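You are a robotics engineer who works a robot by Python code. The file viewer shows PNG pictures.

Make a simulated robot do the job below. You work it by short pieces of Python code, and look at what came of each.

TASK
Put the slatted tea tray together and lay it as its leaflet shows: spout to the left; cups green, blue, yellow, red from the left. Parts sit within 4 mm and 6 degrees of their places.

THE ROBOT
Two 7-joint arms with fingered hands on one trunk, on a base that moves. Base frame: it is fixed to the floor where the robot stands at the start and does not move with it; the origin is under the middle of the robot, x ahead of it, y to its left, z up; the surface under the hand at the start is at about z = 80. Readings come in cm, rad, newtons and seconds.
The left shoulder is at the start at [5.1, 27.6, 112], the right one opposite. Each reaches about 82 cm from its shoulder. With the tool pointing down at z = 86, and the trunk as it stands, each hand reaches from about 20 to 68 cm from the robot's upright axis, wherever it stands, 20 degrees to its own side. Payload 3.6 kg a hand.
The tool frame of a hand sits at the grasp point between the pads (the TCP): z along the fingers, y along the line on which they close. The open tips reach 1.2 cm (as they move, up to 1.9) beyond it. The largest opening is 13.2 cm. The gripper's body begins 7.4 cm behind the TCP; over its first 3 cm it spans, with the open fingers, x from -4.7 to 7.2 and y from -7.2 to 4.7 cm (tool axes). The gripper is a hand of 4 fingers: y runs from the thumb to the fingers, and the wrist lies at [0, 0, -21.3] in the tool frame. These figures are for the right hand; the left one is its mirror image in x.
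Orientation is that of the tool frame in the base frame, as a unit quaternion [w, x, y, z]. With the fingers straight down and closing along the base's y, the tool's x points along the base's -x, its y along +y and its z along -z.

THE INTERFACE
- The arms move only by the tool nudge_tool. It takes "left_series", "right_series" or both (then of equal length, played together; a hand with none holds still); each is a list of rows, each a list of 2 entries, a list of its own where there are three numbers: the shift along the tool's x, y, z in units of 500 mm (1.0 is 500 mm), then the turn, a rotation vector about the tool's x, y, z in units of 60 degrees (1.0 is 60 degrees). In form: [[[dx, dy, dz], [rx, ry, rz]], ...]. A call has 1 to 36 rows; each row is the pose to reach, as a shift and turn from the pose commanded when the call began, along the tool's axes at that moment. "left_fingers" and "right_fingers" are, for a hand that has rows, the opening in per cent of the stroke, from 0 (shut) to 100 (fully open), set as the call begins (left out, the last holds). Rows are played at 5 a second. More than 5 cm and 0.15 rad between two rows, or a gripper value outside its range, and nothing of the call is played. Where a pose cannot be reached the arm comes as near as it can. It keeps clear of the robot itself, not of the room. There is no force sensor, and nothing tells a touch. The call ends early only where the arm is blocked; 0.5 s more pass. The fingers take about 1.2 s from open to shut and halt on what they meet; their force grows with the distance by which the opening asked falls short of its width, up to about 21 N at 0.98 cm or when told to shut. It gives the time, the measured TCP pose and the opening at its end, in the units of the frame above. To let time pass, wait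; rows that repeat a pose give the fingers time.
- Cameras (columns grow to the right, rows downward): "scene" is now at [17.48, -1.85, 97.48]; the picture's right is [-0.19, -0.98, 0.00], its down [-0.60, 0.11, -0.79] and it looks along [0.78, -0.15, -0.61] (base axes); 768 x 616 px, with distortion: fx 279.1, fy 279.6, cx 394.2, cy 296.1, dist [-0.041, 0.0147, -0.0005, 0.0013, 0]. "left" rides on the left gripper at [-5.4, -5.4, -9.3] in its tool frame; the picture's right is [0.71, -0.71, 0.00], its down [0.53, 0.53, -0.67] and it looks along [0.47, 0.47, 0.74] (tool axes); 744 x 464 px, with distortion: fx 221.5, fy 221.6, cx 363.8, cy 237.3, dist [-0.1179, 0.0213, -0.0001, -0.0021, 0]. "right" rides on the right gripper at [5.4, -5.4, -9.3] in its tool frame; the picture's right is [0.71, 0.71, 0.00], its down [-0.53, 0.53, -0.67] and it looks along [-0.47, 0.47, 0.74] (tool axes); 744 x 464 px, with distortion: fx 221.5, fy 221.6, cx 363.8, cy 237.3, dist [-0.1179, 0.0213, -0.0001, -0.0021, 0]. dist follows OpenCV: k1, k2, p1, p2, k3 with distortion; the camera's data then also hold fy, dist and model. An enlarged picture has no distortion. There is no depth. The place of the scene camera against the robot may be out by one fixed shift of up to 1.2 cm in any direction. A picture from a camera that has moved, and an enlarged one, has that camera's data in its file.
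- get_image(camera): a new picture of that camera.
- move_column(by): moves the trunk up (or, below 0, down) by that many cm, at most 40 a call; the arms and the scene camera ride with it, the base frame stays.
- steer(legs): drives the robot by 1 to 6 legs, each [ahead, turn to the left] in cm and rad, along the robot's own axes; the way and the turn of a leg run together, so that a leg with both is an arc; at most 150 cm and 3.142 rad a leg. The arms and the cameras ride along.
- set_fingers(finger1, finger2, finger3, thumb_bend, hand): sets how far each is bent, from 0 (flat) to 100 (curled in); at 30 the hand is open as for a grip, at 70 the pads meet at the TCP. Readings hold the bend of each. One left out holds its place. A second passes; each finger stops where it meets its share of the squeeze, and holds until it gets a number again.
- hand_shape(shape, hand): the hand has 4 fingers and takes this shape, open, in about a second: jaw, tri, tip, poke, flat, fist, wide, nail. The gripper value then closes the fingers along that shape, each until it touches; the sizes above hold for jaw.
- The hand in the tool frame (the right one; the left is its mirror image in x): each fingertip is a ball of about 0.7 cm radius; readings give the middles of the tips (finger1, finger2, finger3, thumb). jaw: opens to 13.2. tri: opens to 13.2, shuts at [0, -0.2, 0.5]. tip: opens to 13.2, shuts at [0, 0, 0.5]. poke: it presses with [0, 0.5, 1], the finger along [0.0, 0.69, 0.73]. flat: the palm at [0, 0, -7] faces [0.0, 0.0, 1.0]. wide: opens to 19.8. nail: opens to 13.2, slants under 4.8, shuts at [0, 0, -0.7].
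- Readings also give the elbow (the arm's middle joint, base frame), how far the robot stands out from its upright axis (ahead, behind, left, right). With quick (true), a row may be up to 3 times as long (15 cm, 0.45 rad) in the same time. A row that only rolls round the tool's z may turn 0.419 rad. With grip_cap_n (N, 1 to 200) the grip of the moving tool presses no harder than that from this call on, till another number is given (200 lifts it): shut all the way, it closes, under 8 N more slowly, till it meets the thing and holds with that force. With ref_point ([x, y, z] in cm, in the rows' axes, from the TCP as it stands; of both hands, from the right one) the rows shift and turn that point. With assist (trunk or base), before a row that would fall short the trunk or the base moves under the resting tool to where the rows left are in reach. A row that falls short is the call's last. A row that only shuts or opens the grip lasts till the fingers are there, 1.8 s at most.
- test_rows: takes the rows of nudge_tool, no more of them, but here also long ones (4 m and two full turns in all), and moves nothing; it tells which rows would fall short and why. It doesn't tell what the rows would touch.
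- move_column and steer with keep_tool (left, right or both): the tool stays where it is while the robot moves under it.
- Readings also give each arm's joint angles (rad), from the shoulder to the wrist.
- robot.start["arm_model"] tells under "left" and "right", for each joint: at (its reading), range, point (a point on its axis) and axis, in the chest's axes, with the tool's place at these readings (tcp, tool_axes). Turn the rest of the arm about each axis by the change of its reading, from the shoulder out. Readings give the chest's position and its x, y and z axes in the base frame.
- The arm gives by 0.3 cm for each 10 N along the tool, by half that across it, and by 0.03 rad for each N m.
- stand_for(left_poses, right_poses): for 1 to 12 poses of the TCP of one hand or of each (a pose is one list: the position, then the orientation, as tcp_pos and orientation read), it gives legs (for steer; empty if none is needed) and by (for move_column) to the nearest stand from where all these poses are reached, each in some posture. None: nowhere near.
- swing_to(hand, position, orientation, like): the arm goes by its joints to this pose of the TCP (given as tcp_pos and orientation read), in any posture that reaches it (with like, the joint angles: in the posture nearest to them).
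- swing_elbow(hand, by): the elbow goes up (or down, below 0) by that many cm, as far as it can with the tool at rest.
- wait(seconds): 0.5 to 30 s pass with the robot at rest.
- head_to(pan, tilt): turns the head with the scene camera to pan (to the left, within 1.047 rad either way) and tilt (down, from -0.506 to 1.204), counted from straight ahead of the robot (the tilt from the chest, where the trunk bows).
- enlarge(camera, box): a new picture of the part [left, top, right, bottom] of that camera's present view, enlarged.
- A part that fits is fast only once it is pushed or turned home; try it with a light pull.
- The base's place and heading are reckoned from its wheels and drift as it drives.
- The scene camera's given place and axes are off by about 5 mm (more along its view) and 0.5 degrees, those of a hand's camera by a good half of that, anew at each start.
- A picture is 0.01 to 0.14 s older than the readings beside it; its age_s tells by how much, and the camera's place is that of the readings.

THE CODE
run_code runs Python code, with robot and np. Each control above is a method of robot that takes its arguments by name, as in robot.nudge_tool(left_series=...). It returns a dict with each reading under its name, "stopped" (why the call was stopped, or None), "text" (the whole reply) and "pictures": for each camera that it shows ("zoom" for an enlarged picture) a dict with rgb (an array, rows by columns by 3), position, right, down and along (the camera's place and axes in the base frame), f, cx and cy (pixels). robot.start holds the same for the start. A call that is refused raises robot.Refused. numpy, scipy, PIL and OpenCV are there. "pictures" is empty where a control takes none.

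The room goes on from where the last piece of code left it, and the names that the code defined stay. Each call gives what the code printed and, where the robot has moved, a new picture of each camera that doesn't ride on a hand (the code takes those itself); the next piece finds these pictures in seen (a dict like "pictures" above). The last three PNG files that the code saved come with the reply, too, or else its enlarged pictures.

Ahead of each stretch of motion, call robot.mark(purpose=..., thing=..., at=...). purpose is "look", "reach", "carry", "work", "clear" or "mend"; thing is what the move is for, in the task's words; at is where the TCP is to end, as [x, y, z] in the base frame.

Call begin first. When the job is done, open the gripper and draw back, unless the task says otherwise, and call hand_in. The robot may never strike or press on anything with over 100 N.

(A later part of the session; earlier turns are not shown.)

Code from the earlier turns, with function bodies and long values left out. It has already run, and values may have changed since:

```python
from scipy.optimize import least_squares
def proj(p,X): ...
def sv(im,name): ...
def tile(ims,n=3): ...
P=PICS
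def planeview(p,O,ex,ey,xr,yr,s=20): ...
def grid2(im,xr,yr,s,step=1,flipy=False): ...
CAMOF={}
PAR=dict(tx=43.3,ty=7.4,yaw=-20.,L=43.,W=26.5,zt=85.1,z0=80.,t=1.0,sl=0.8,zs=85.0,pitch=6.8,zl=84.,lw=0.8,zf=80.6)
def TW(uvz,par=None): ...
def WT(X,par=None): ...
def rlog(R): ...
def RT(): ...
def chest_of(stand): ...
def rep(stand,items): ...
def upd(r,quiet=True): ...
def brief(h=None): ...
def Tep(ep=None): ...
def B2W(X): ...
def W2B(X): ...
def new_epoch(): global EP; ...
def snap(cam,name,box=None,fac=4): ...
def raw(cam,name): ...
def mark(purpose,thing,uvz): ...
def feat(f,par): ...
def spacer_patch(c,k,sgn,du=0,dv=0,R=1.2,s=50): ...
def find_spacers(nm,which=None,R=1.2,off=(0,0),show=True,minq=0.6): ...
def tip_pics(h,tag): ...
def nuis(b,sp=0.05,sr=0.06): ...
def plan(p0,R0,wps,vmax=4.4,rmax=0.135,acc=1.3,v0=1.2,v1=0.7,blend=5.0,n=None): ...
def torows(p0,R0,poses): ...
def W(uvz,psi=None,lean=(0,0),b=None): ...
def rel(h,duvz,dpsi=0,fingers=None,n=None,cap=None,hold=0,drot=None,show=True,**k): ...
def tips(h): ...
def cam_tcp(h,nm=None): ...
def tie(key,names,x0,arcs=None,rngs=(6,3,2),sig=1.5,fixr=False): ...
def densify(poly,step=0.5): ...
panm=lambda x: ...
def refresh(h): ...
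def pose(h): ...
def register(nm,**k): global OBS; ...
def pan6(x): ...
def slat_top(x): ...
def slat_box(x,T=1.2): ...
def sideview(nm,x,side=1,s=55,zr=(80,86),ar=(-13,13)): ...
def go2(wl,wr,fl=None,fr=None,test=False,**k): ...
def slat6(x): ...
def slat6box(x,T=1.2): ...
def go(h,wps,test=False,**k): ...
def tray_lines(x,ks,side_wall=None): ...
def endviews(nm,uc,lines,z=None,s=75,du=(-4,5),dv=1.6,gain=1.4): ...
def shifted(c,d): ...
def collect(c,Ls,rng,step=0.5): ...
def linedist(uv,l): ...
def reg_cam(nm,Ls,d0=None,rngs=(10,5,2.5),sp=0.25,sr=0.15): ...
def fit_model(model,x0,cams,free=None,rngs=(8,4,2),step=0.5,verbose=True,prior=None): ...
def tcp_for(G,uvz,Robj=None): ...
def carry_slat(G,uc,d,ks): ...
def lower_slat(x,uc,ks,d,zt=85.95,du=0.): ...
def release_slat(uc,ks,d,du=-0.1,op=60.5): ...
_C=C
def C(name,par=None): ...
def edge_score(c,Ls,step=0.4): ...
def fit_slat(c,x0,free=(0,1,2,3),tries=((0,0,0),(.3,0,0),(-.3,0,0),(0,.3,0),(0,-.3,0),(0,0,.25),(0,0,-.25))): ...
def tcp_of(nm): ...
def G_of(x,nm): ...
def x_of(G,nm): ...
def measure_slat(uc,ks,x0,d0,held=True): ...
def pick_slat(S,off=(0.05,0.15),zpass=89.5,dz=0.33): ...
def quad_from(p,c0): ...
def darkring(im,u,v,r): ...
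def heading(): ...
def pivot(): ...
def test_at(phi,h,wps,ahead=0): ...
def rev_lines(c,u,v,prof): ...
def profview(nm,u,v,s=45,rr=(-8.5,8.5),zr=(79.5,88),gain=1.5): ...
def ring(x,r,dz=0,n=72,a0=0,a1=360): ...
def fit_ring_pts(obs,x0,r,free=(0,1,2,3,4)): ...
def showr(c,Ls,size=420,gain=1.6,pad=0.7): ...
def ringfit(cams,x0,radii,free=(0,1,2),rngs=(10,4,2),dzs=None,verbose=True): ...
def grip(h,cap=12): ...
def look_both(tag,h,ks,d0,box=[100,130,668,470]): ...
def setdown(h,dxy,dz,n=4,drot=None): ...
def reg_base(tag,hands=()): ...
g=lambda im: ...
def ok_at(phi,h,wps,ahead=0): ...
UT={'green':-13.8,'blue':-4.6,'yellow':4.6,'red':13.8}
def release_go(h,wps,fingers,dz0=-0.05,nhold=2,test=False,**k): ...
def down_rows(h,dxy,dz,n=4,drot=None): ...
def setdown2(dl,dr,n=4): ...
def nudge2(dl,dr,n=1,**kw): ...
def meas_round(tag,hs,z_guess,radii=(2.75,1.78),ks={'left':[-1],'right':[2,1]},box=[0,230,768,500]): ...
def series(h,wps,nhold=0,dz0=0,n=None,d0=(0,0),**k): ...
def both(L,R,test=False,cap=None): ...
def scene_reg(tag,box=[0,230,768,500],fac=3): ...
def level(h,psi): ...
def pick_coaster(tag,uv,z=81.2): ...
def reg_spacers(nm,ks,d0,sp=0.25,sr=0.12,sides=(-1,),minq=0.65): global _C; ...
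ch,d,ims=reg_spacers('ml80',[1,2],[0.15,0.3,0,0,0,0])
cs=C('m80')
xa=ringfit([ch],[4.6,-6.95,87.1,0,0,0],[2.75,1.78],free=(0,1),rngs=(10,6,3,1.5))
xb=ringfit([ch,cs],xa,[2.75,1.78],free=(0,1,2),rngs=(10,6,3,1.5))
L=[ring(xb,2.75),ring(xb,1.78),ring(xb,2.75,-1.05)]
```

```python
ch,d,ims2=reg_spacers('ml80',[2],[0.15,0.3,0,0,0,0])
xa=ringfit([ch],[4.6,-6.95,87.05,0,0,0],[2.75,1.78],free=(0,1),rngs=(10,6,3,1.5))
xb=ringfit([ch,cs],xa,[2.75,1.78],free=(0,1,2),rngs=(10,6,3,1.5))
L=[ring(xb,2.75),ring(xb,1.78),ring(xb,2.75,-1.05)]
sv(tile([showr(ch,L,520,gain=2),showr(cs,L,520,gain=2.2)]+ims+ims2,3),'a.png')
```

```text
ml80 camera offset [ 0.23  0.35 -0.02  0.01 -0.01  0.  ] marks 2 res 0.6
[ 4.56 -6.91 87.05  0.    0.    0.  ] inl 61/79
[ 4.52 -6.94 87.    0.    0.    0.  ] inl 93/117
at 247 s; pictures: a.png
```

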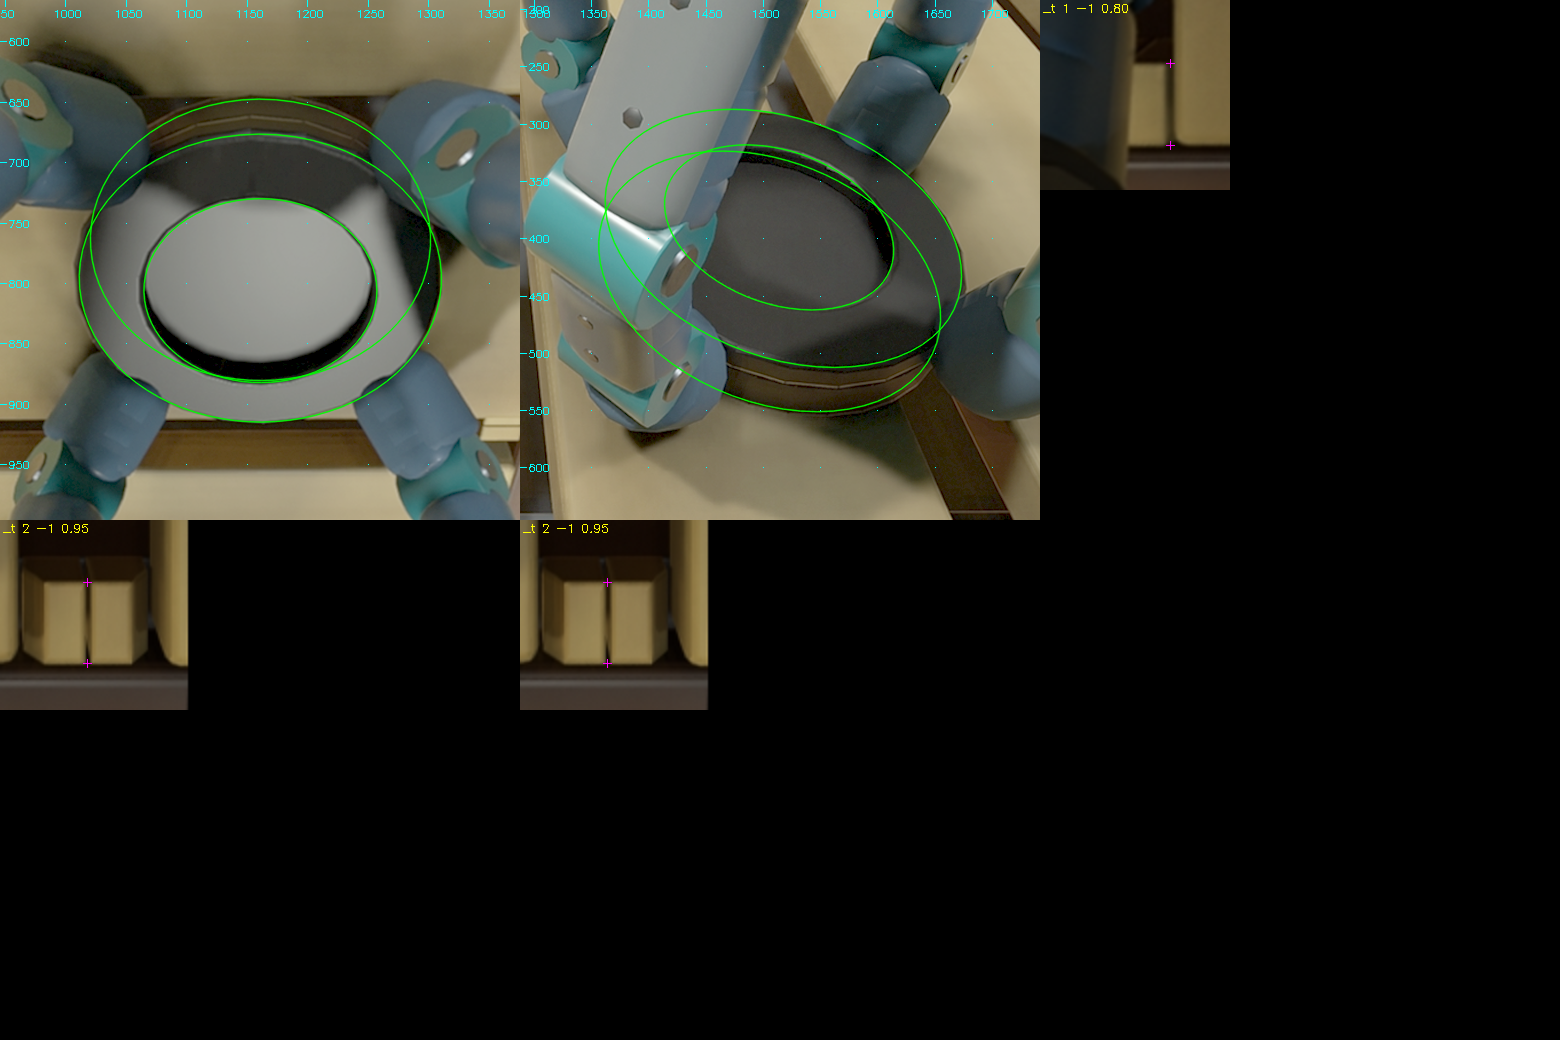

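```python
p=WT(pose('left')[0])
mark('clear','coaster',[-25.2,20.35,84])
release_go('left',[W([p[0],p[1],90.4],-45,b=2),W([-12,-7.3,90.6],-45),W([-26,-3,91],-45),W([-26,18,90],-45,b=3),W([-25.2,20.35,84.2],-45)],55,dz0=-0.1,v0=0.8)
cs=scene_reg('81'); out=[]
for u in (-13.8,4.6,13.8):
    x=ringfit([cs],[u,-7.0,86.92,0,0,0],[2.75,1.78],free=(0,1),rngs=(10,6,3,1.5))
    out.append(showr(cs,[ring(x,2.75),ring(x,1.78),ring(x,2.75,-1.05)],420,gain=2.2))
snap('left','ml81',[170,0,570,340],4)
xl=ringfit(['ml81'],[-25.2,20.3,81.13,0,0,0],[2.75,1.78],free=(0,1),rngs=(14,6,3,1.5))
out+=[showr(C('ml81'),[ring(xl,2.75),ring(xl,1.78)],420,pad=1.4)]
sv(tile(out,4),'a.png')
```

```text
19 rows; miss [-0.16 -0.22 -0.26]
t 250.9 base [10.22, 19.31, -0.271] chest z 110.36
  left uvz [-25.36  20.13  83.94] psi -44.94 lean [0.09 0.31] w 7.22 elbow [-40.  -4. 110.] q [1.435, 0.672, -1.36, 1.133, -1.564, 1.428, -1.707]
[-13.86  -6.86  86.92   0.     0.     0.  ] inl 74/90
[ 4.59 -6.99 86.92  0.    0.    0.  ] inl 69/81
[13.8  -7.05 86.92  0.    0.    0.  ] inl 58/76
[-25.4   20.28  81.13   0.     0.     0.  ] inl 72/92
at 251 s; pictures: scene, a.png
```

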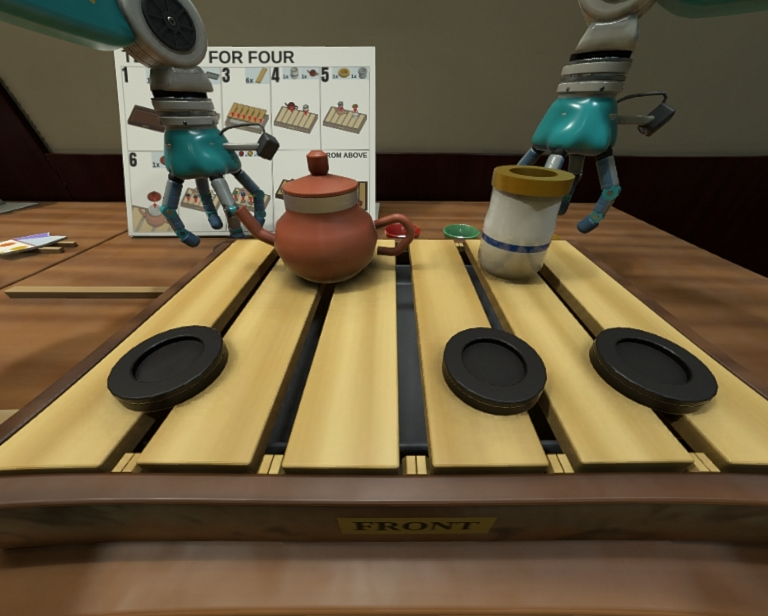

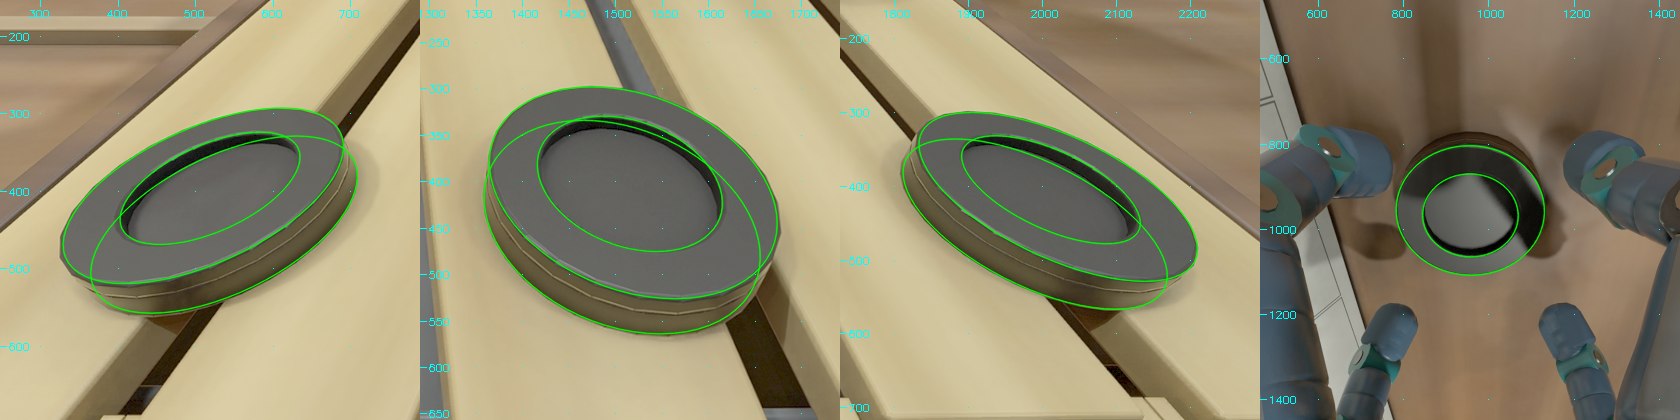

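```python
pick_coaster('82',(-25.36,20.3))
```

```text
miss [-0.01  0.28  0.07]
t 252.1 base [10.22, 19.31, -0.271] chest z 110.36
  left uvz [-25.37  20.58  81.27] psi -44.89 lean [ 0.13 -0.23] w 7.22 elbow [-40.  -4. 108.] q [1.4, 0.644, -1.375, 1.098, -1.59, 1.381, -1.719]
1 rows; miss [ 0.01 -0.    0.05]
t 254.2 base [10.22, 19.31, -0.271] chest z 110.36
  left uvz [-25.36  20.58  81.32] psi -44.86 lean [ 0.2  -0.28] w 5.2 elbow [-40.  -4. 108.] q [1.4, 0.644, -1.374, 1.096, -1.59, 1.381, -1.719]
  tips [[-3.1, 0.05, 0.4], [-0.01, 3.09, 0.54], [3.12, -0.04, 0.4], [0.03, -3.19, 0.51]] bend [55.0, 55.0, 55.0, 54.0]
[-25.39  20.52  81.15   0.     0.     0.  ] inl 53/66
[-0.03 -0.05 -0.17]
at 254 s; pictures: scene, a.png
```

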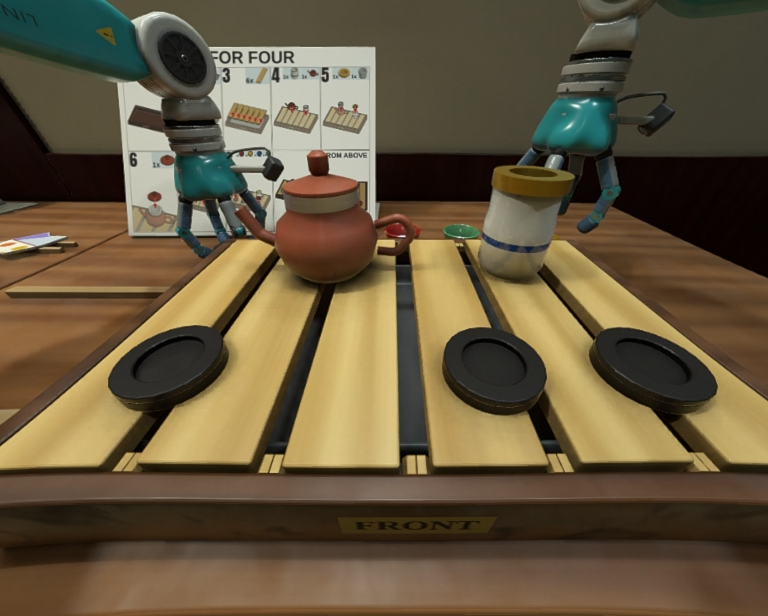

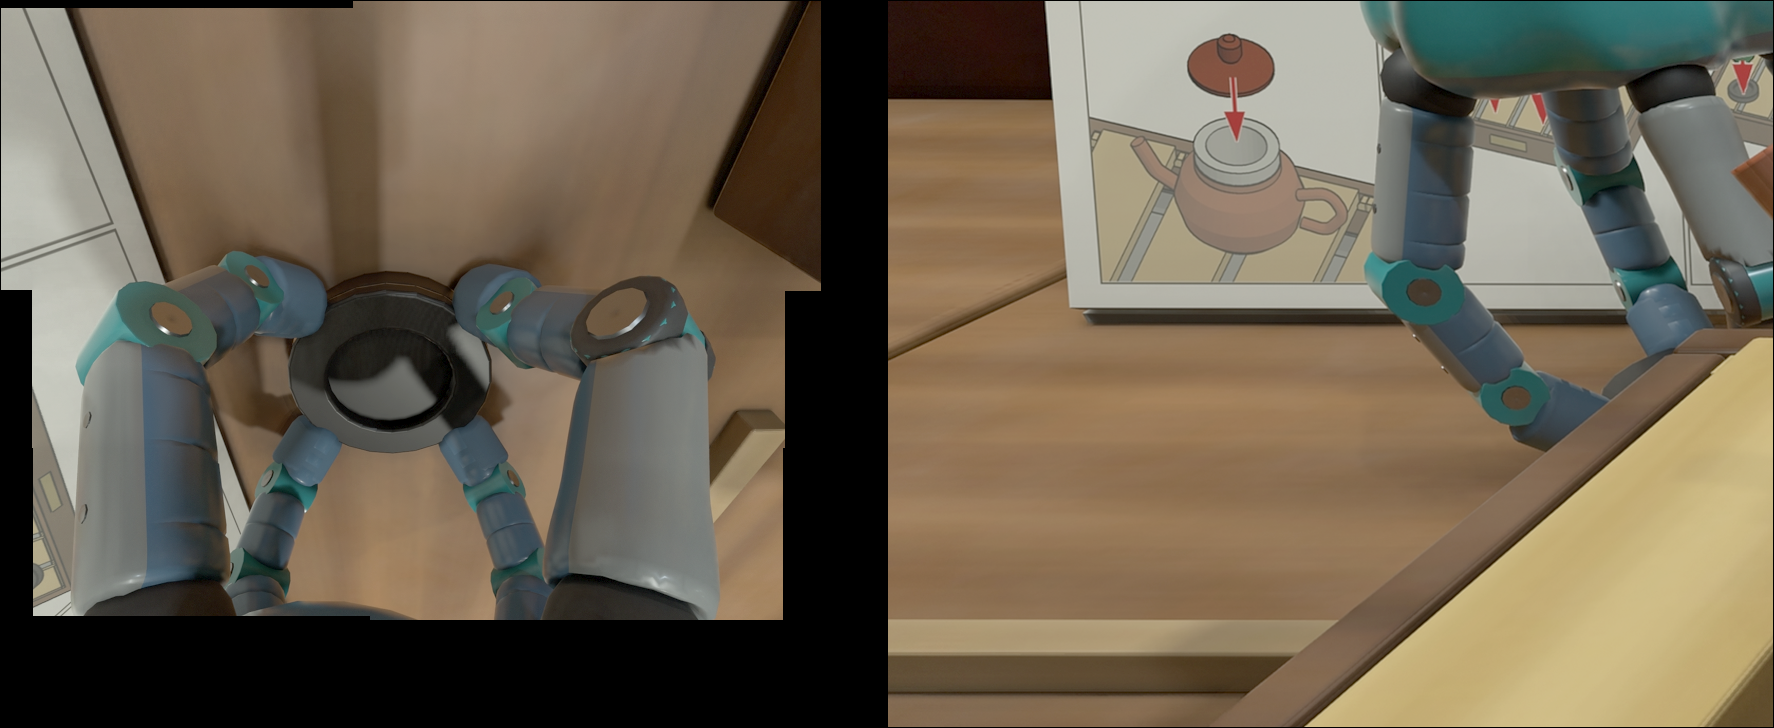

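```python
mark('carry','coaster',[-4.7,-7.3,87.1])
go('left',[W([-25.5,20.4,89],-45,b=3),W([-27,12,90.6],-45),W([-25,-5,90.6],-45),W([-14,-7.4,90.6],-45),W([-5.5,-7.3,89.8],-45,b=2),W([-4.7,-7.2,87.9],-45)],vmax=3.8,acc=0.9,v0=0.6,v1=0.6)
tips('left'); DL=np.array([0.15,0.3,-0.04,0,0,0])
res=meas_round('83',['left'],-0.2,ks={'left':[0,1]})
```

```text
18 rows; miss [ 0.2  -0.19 -0.13]
t 258.3 base [10.22, 19.31, -0.271] chest z 109.68
  left uvz [-4.5  -7.39 87.77] psi -44.94 lean [-0.38  0.24] w 5.2 elbow [-33.  -2. 112.] q [1.611, 0.478, -1.379, 2.108, -1.587, 1.452, -0.496]
  tips [[-3.1, 0.05, 0.4], [-0.01, 3.09, 0.54], [3.12, -0.04, 0.4], [0.03, -3.19, 0.51]] bend [55.0, 55.0, 55.0, 54.0]
ml83 camera offset [ 0.08  0.31 -0.02  0.01 -0.   -0.  ] marks 2 res 0.2
[-4.31 -7.19 87.56  0.    0.    0.  ] inl 61/79
[-4.31 -7.18 87.57  0.    0.    0.  ] inl 106/142
at 258 s; pictures: scene, a.png
```

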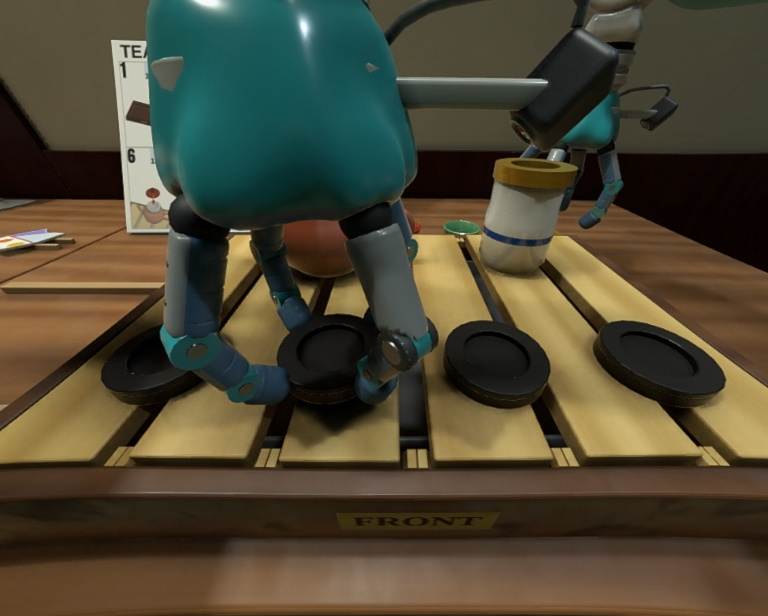

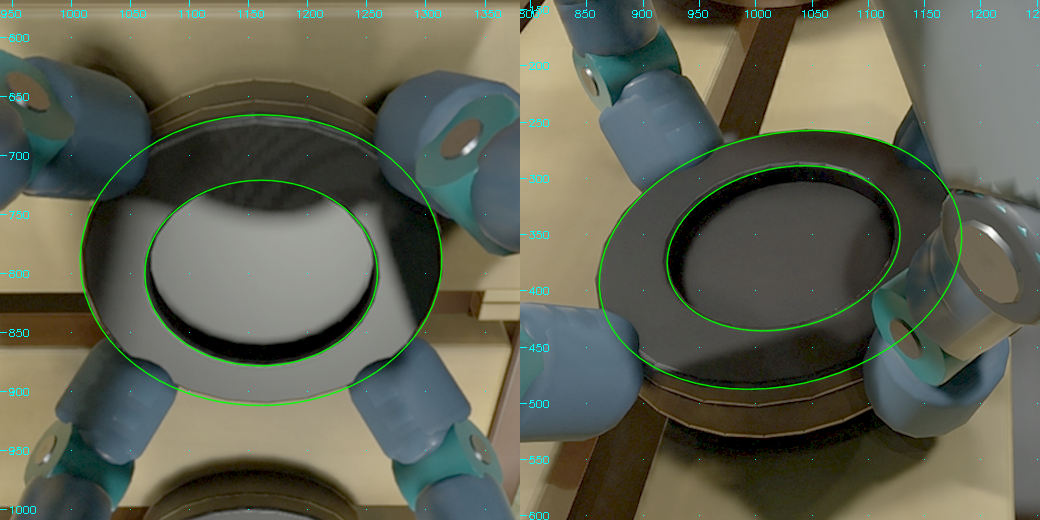

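```python
setdown('left',[-0.26,0.06],-0.78,n=4)
res=meas_round('84',['left'],-0.2,ks={'left':[0,1]})
```

```text
miss [-0.01 -0.01  0.17]
t 259.2 base [10.22, 19.31, -0.271] chest z 109.69
  left uvz [-4.77 -7.33 87.16] psi -44.89 lean [-0.34  0.2 ] w 5.22 elbow [-33.  -2. 112.] q [1.597, 0.478, -1.393, 2.108, -1.607, 1.445, -0.497]
ml84 camera offset [ 0.13  0.35 -0.02  0.01 -0.01 -0.  ] marks 2 res 0.2
[-4.56 -7.13 86.94  0.    0.    0.  ] inl 63/80
[-4.59 -7.14 86.94  0.    0.    0.  ] inl 121/142
at 259 s; pictures: scene, a.png
```

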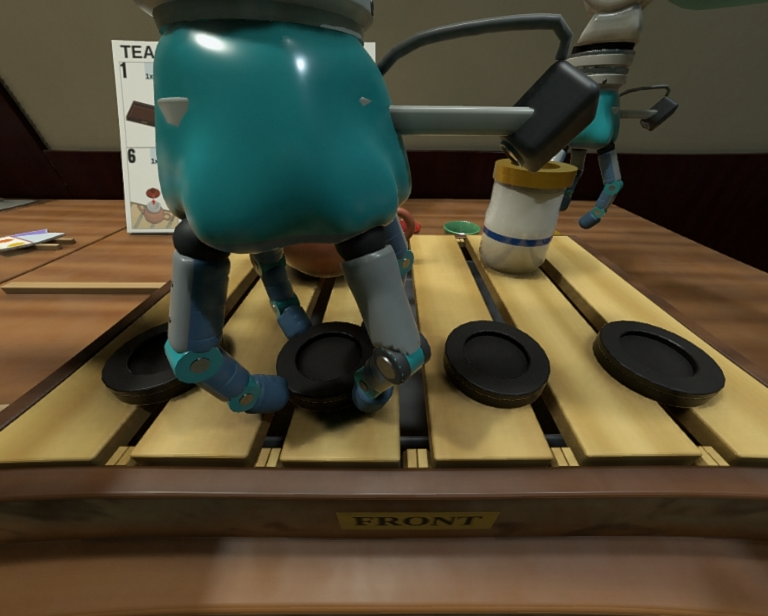

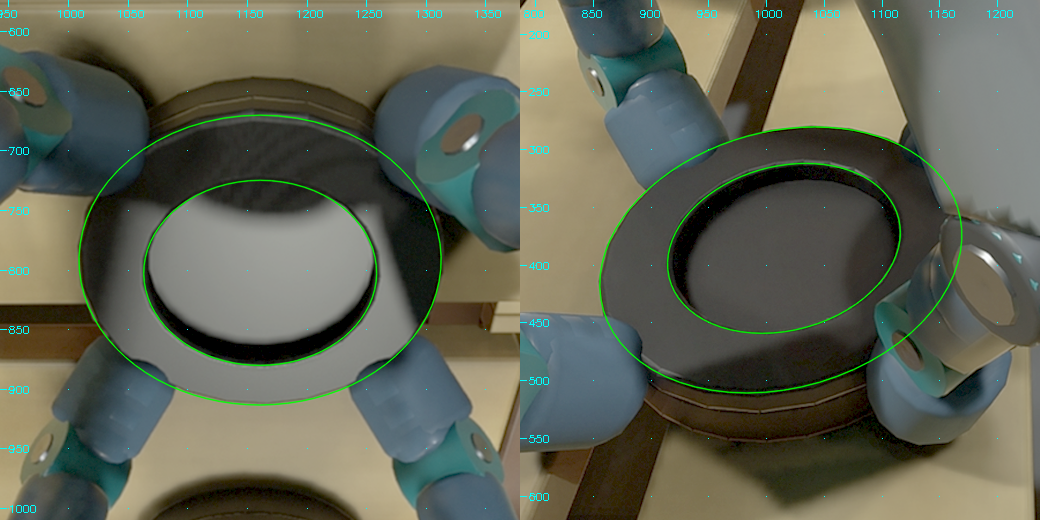

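```python
snap('scene','m84z',[120,150,460,450],4)
c=C('m84z'); p=WT(pose('left')[0])+[0.13,0.3,0]
def vplane(c,u,v,ang,rr,zr,s=45,gain=1.6):
    ex=RT()@np.array([np.cos(np.radians(ang)),np.sin(np.radians(ang)),0]); im=planeview(c,TW([u,v,0]),ex,[0,0,-1],rr,(-zr[1],-zr[0]),s)
    return grid2((255*(im/255.)**(1/gain)).astype('u1'),rr,(-zr[1],-zr[0]),s,1,flipy=True)
print(p)
ims=[vplane(c,p[0],p[1],45,(-9,1),(85,96))]
for n in ['mr2','mr72','mr70','mr43']:
    try: ims.append(profview(n,19.45,18.2,s=55,rr=(-4.5,4.5),zr=(78,87)))
    except Exception as e: print(n,e)
ims.append(profview('mr2',-6.8,18.6,s=55,rr=(-4.5,4.5),zr=(78,87)))
sv(tile(ims,3),'a.png')
for n in ['mr2','mr72']: print(n,WT(C(n)['position']))
```

```text
[-4.636 -7.034 87.159]
mr2 [ 32.9    32.763 104.311]
mr72 [43.138 -5.411 90.798]
at 259 s; pictures: a.png
```

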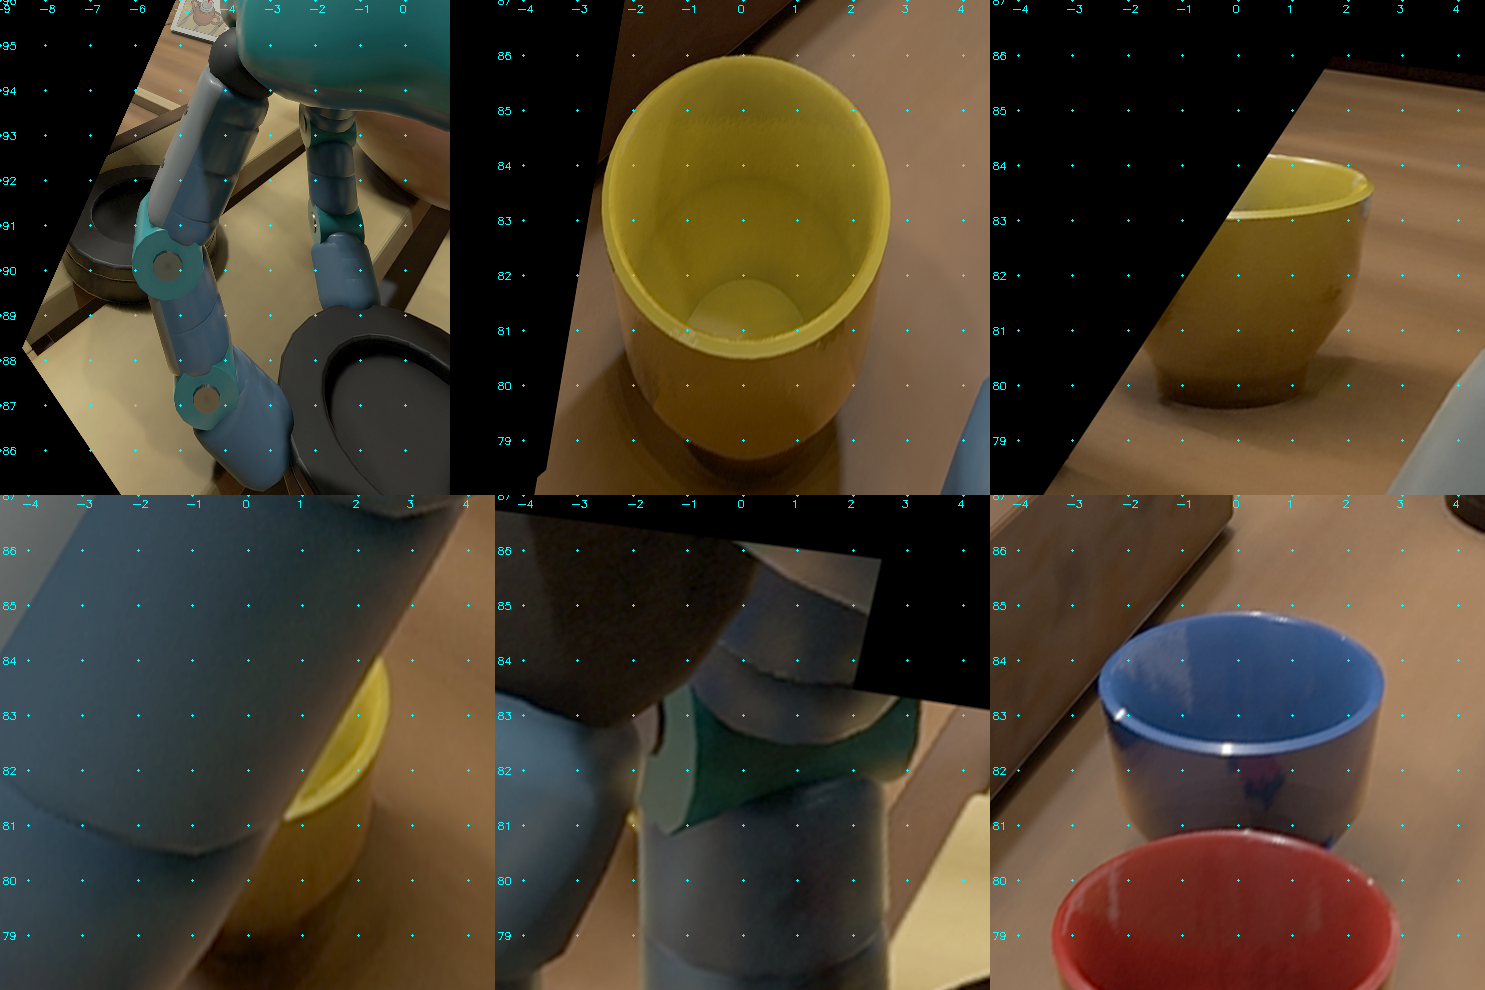

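```python
snap('right','mr84',[200,40,540,340],4)
xr=ringfit(['mr84'],[19.6,18.1,83.7,0,0,0],[2.58],free=(0,1),rngs=(10,5,2))
pl=WT(pose('left')[0]); pr=WT(pose('right')[0]); print(pr)
LA=dict(wps=[W([pl[0],pl[1],90.6],-45,b=2),W([-14,-7,92],-45),W([-27,-1,95],-45),W([-28,11,96],-45)],fingers=55,nhold=2,dz0=-0.06,v0=0.8)
tu,tv=xr[0]-0.14,xr[1]+0.05
RA=dict(wps=[W([tu,tv,86.0],37,b=0.5),W([tu,tv,83.45],37)],fingers=33)
mark('reach','yellow cup',[tu,tv,83.5])
both(LA,RA); tips('right')
cs=scene_reg('85'); out=[]; CP={}
for k,u in UT.items():
    x=ringfit([cs],[u,-7.0,86.92,0,0,0],[2.75,1.78],free=(0,1),rngs=(10,6,3,1.5)); CP[k]=x[:3]
snap('right','mr85',[150,20,590,380],4)
x2=ringfit(['mr85'],xr,[2.58],free=(0,1),rngs=(14,8,4,2))
sv(showr(C('mr85'),[ring(x2,2.58)],1000,pad=1.7),'a.png')
```

```text
[19.68 18.21 83.7   0.    0.    0.  ] inl 59/60
[19.48  17.926 86.954]
14 rows; stopped None miss [ 0.04 -0.05  0.08] [-0.11 -0.02 -0.03]
t 262.4 base [10.21, 19.31, -0.271] chest z 109.96
  left uvz [-27.96  10.95  96.08] psi -45.32 lean [ 0.22 -0.13] w 7.2 elbow [-48.  -9. 116.] q [1.532, 1.037, -1.239, 1.691, -1.433, 1.604, -1.473]
  right uvz [19.42 18.24 83.42] psi 37.22 lean [-0.13  0.26] w 6.48 elbow [ 41.  -1. 106.] q [1.187, 0.857, -1.068, 1.52, 1.384, -1.578, -1.265]
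  tips [[3.88, -0.06, 0.51], [0.0, 3.88, 0.5], [-3.92, 0.01, 0.44], [0.02, -3.93, 0.5]] bend [50.0, 50.0, 50.0, 50.0]
[-13.86  -6.86  86.92   0.     0.     0.  ] inl 75/88
[-4.58 -7.19 86.92  0.    0.    0.  ] inl 67/77
[ 4.59 -6.99 86.92  0.    0.    0.  ] inl 67/80
[13.79 -7.05 86.92  0.    0.    0.  ] inl 55/76
[19.63 18.17 83.7   0.    0.    0.  ] inl 52/60
at 262 s; pictures: scene, a.png
```

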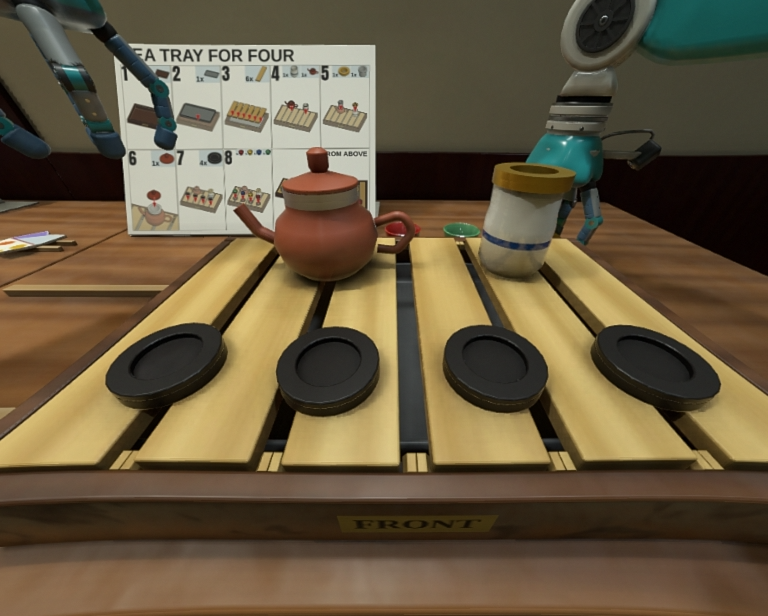

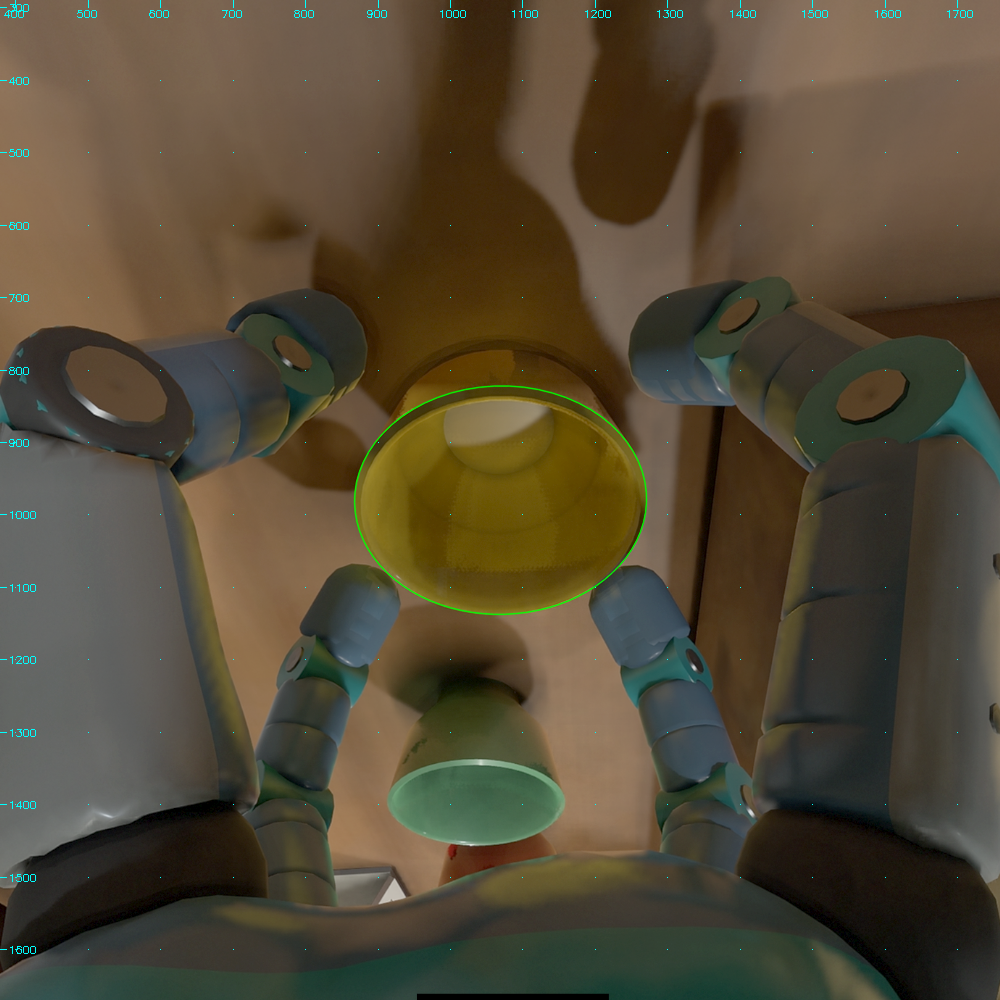

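```python
rel('right',[0.04,-0.04,0],fingers=21.5,n=1,cap=10); tips('right')
snap('right','mr86',[150,20,590,380],4)
p=WT(pose('right')[0])
x2=ringfit(['mr86'],x2,[2.58],free=(0,1,2,3,4),rngs=(14,8,4,2)); print(np.round(x2[:3]-p,2))
sv(showr(C('mr86'),[ring(x2,2.58)],800,pad=1.2),'a.png')
for psi in [37,45]:
    wps=[W([p[0],p[1],90.5],37,b=3),W([23,9,92.5]),W([22,-1,92.5]),W([14,-5.5,92.3]),W([5.5,-7.2,92.2],psi,b=2),W([4.45,-7.25,90.9],psi)]
    go('right',wps,test=True,vmax=3.6,acc=0.8,v0=0.6,v1=0.6)
```

```text
1 rows; miss [-0.03  0.04 -0.08]
t 263.9 base [10.22, 19.31, -0.271] chest z 109.96
  right uvz [19.43 18.24 83.33] psi 37.21 lean [-0.15  0.24] w 4.75 elbow [ 41.  -1. 105.] q [1.185, 0.859, -1.068, 1.522, 1.384, -1.576, -1.267]
  tips [[2.72, 0.05, 0.44], [0.03, 2.95, 0.48], [-2.84, 0.06, 0.46], [0.0, -2.8, 0.47]] bend [57.0, 57.0, 57.0, 56.0]
[19.57 18.16 83.81  0.43 -0.06  0.  ] inl 53/63
[ 0.14 -0.07  0.47]
17 rows: every row is in reach
17 rows: every row is in reach
at 264 s; pictures: scene, a.png
```

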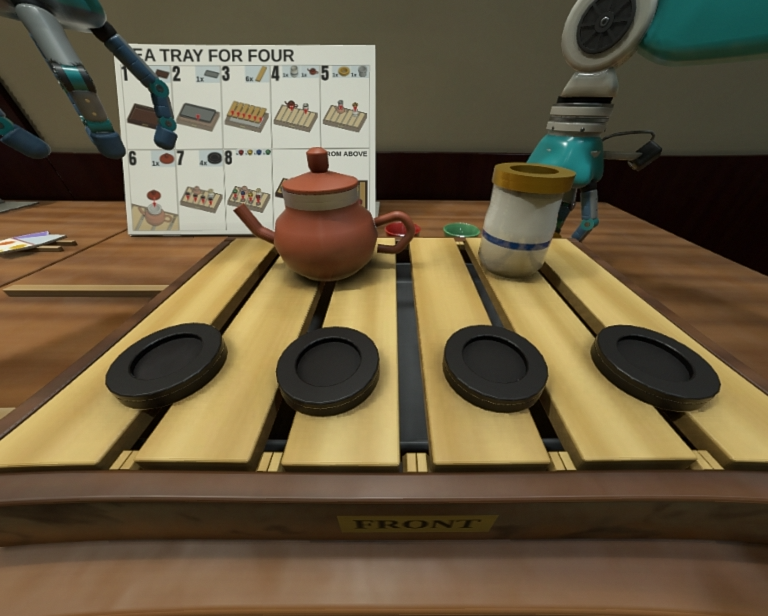

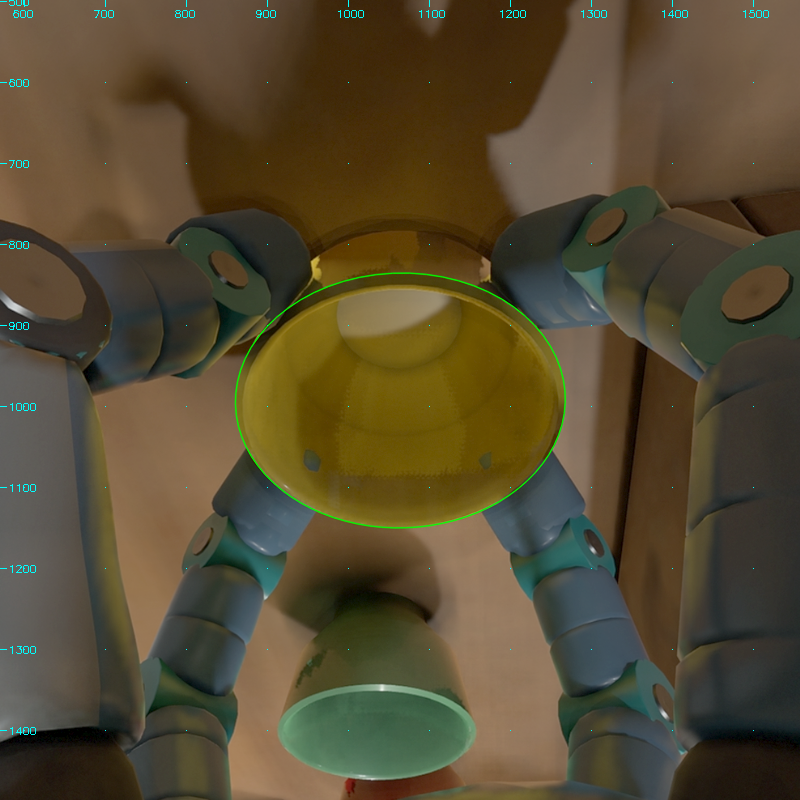

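```python
mark('carry','yellow cup',[4.4,-7.25,89.65])
wps=[W([p[0],p[1]+0.1,91],37,b=3),W([23,9,92.6]),W([22,-1,92.6]),W([14,-5.8,92.4]),W([5.4,-7.2,92.3],37,b=2),W([4.4,-7.25,90.85],37)]
go('right',wps,vmax=3.6,acc=0.8,v0=0.6,v1=0.6); tips('right')
DR=np.array([0.12,0.3,-0.04,0,0,0])
def cup_model(x): return [ring(x,2.58),ring(x,1.38,-3.5,a0=200,a1=340)]
def meas_cup(tag,h,ks,name):
    cs=scene_reg(tag,[0,190,768,500]); n='m'+h[0]+tag; snap(h,n,[40,0,700,350],3); ch,d,ims=reg_spacers(n,ks,DL if h=='left' else DR,minq=0.85)
    p=WT(pose(h)[0]); x0=[p[0]+d[0]+0.1,p[1]+d[1]-0.05,p[2]+d[2]+0.42,0,0,0]
    xa=ringfit([ch],x0,[2.58],free=(0,1),rngs=(12,6,3,1.5))
    xb=ringfit([ch,cs],xa,[2.58],free=(0,1,2),rngs=(12,6,3,1.5))
    xf=fit_model(lambda x:[ring(x,1.38,-3.5,a0=190,a1=350)],xb,[cs],free=(0,1),rngs=(10,6,3,1.5),step=0.12)
    c0=np.r_[CP[name],0,0,0]; L=[ring(xb,2.58),ring(xb,1.38,-3.5),ring(c0,1.78),ring(c0,2.75)]
    print('coaster',np.round(CP[name],2),'cup - coaster',np.round(xb[:2]-CP[name][:2],2),'foot above coaster top %.2f'%(xb[2]-3.5-86.92))
    sv(tile([showr(ch,L,700,gain=1.8),showr(cs,L,700,gain=1.8)],2),'a.png'); return xb,ch,cs
xb,ch,cs=meas_cup('87','right',[1,2],'yellow')
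```

```text
17 rows; miss [ 0.04 -0.05 -0.09]
t 267.8 base [10.22, 19.31, -0.271] chest z 110.32
  right uvz [ 4.44 -7.3  90.76] psi 37.15 lean [ 0.15 -0.34] w 4.72 elbow [ 32.   3. 110.] q [1.44, 0.595, -1.173, 2.274, 1.543, -1.665, -0.18]
  tips [[2.72, 0.05, 0.44], [0.03, 2.95, 0.48], [-2.75, -0.07, 0.54], [0.0, -2.8, 0.47]] bend [57.0, 57.0, 57.0, 56.0]
mr87 camera offset [-0.    0.16  0.05  0.    0.01  0.  ] marks 4 res 0.5
[ 4.57 -7.14 91.23  0.    0.    0.  ] inl 51/52
[ 4.55 -7.13 91.2   0.    0.    0.  ] inl 70/90
[ 4.47 -7.12 91.2   0.    0.    0.  ] inl 22/23
coaster [ 4.59 -6.99 86.92] cup - coaster [-0.04 -0.14] foot above coaster top 0.78
at 268 s; pictures: scene, a.png
```

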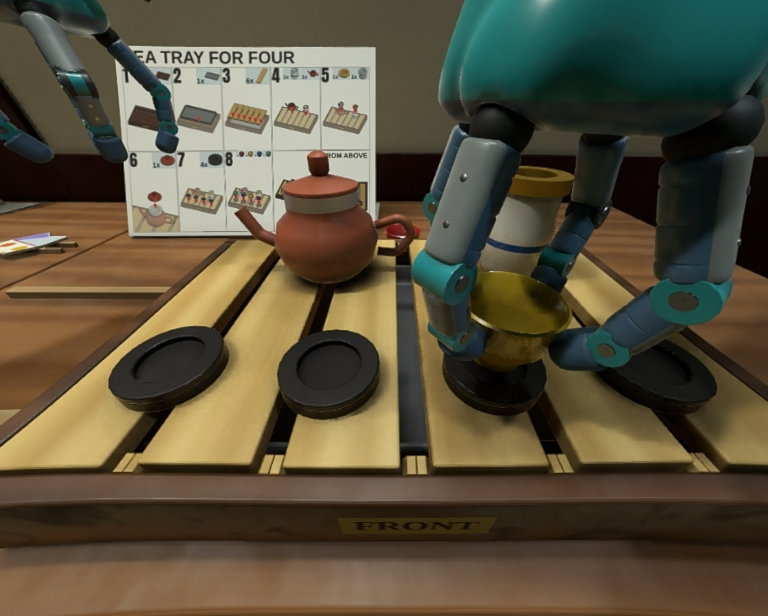

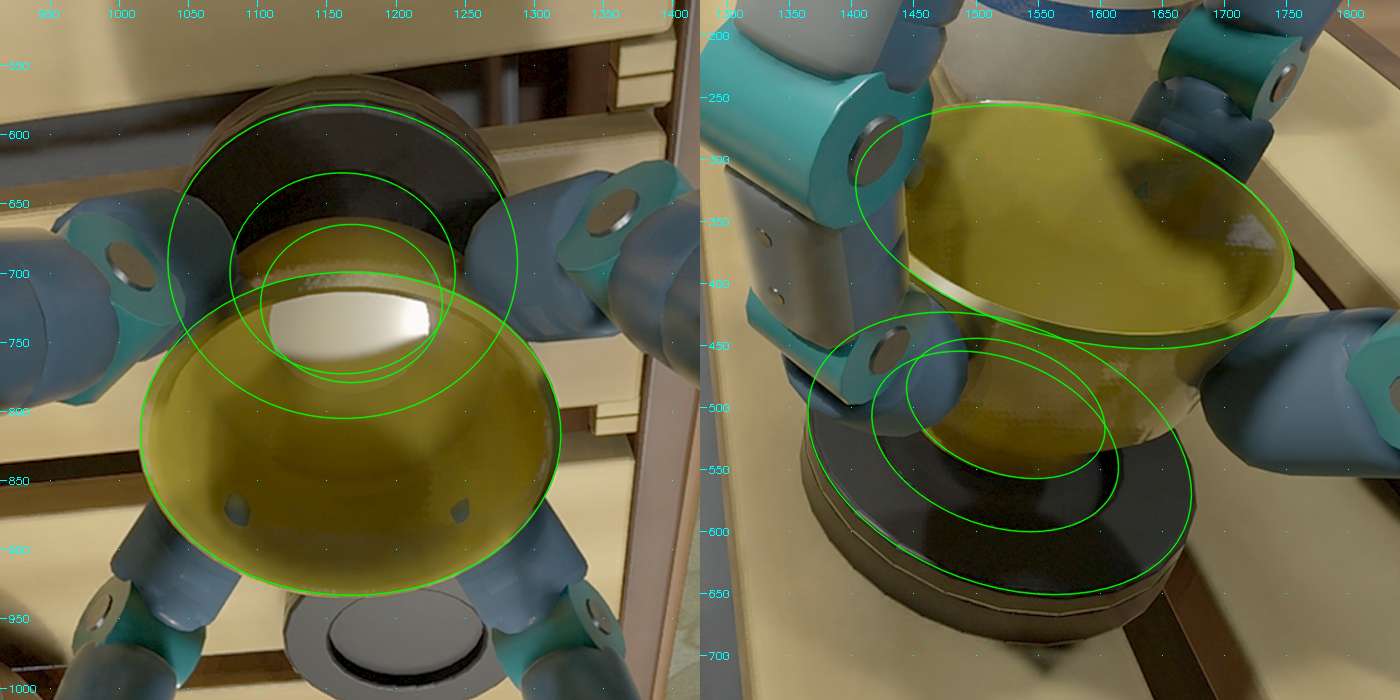

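```python
c5=C('m85')
x=fit_model(lambda x:[ring(x,1.75,x[5],a0=40,a1=140)],np.r_[CP['blue'],0,0,-0.4],[c5],free=(5,),rngs=(5,3,1.5),step=0.1)
im=showr(c5,[ring(x,1.78),ring(x,1.75,x[5])],500,gain=2.4)
dep=-x[5]; print('depth',dep)
assert 0.25<dep<0.55
setdown('right',[0.08,0.1],-(0.78+dep)-0.08,n=4); tips('right')
xb,ch,cs=meas_cup('88','right',[1,2],'yellow'); sv(im,'b.png')
```

```text
[-4.58 -7.19 86.92  0.    0.   -0.36] inl 25/29
depth 0.3553817168975242
miss [-0.08  0.01  0.21]
t 269.1 base [10.22, 19.31, -0.271] chest z 110.32
  right uvz [ 4.44 -7.18 89.75] psi 37.19 lean [ 0.19 -0.29] w 4.72 elbow [ 31.   3. 109.] q [1.421, 0.593, -1.196, 2.271, 1.508, -1.655, -0.188]
  tips [[2.72, 0.05, 0.44], [0.03, 2.95, 0.48], [-2.75, -0.07, 0.54], [0.0, -2.8, 0.47]] bend [57.0, 57.0, 57.0, 56.0]
mr88 camera offset [-0.02  0.19  0.02  0.01 -0.   -0.02] marks 4 res 0.5
[ 4.54 -7.   90.19  0.    0.    0.  ] inl 41/52
[ 4.53 -7.01 90.18  0.    0.    0.  ] inl 74/93
[ 4.61 -7.18 90.18  0.    0.    0.  ] inl 14/17
coaster [ 4.59 -6.99 86.92] cup - coaster [-0.06 -0.02] foot above coaster top -0.24
at 269 s; pictures: scene, a.png, b.png
```

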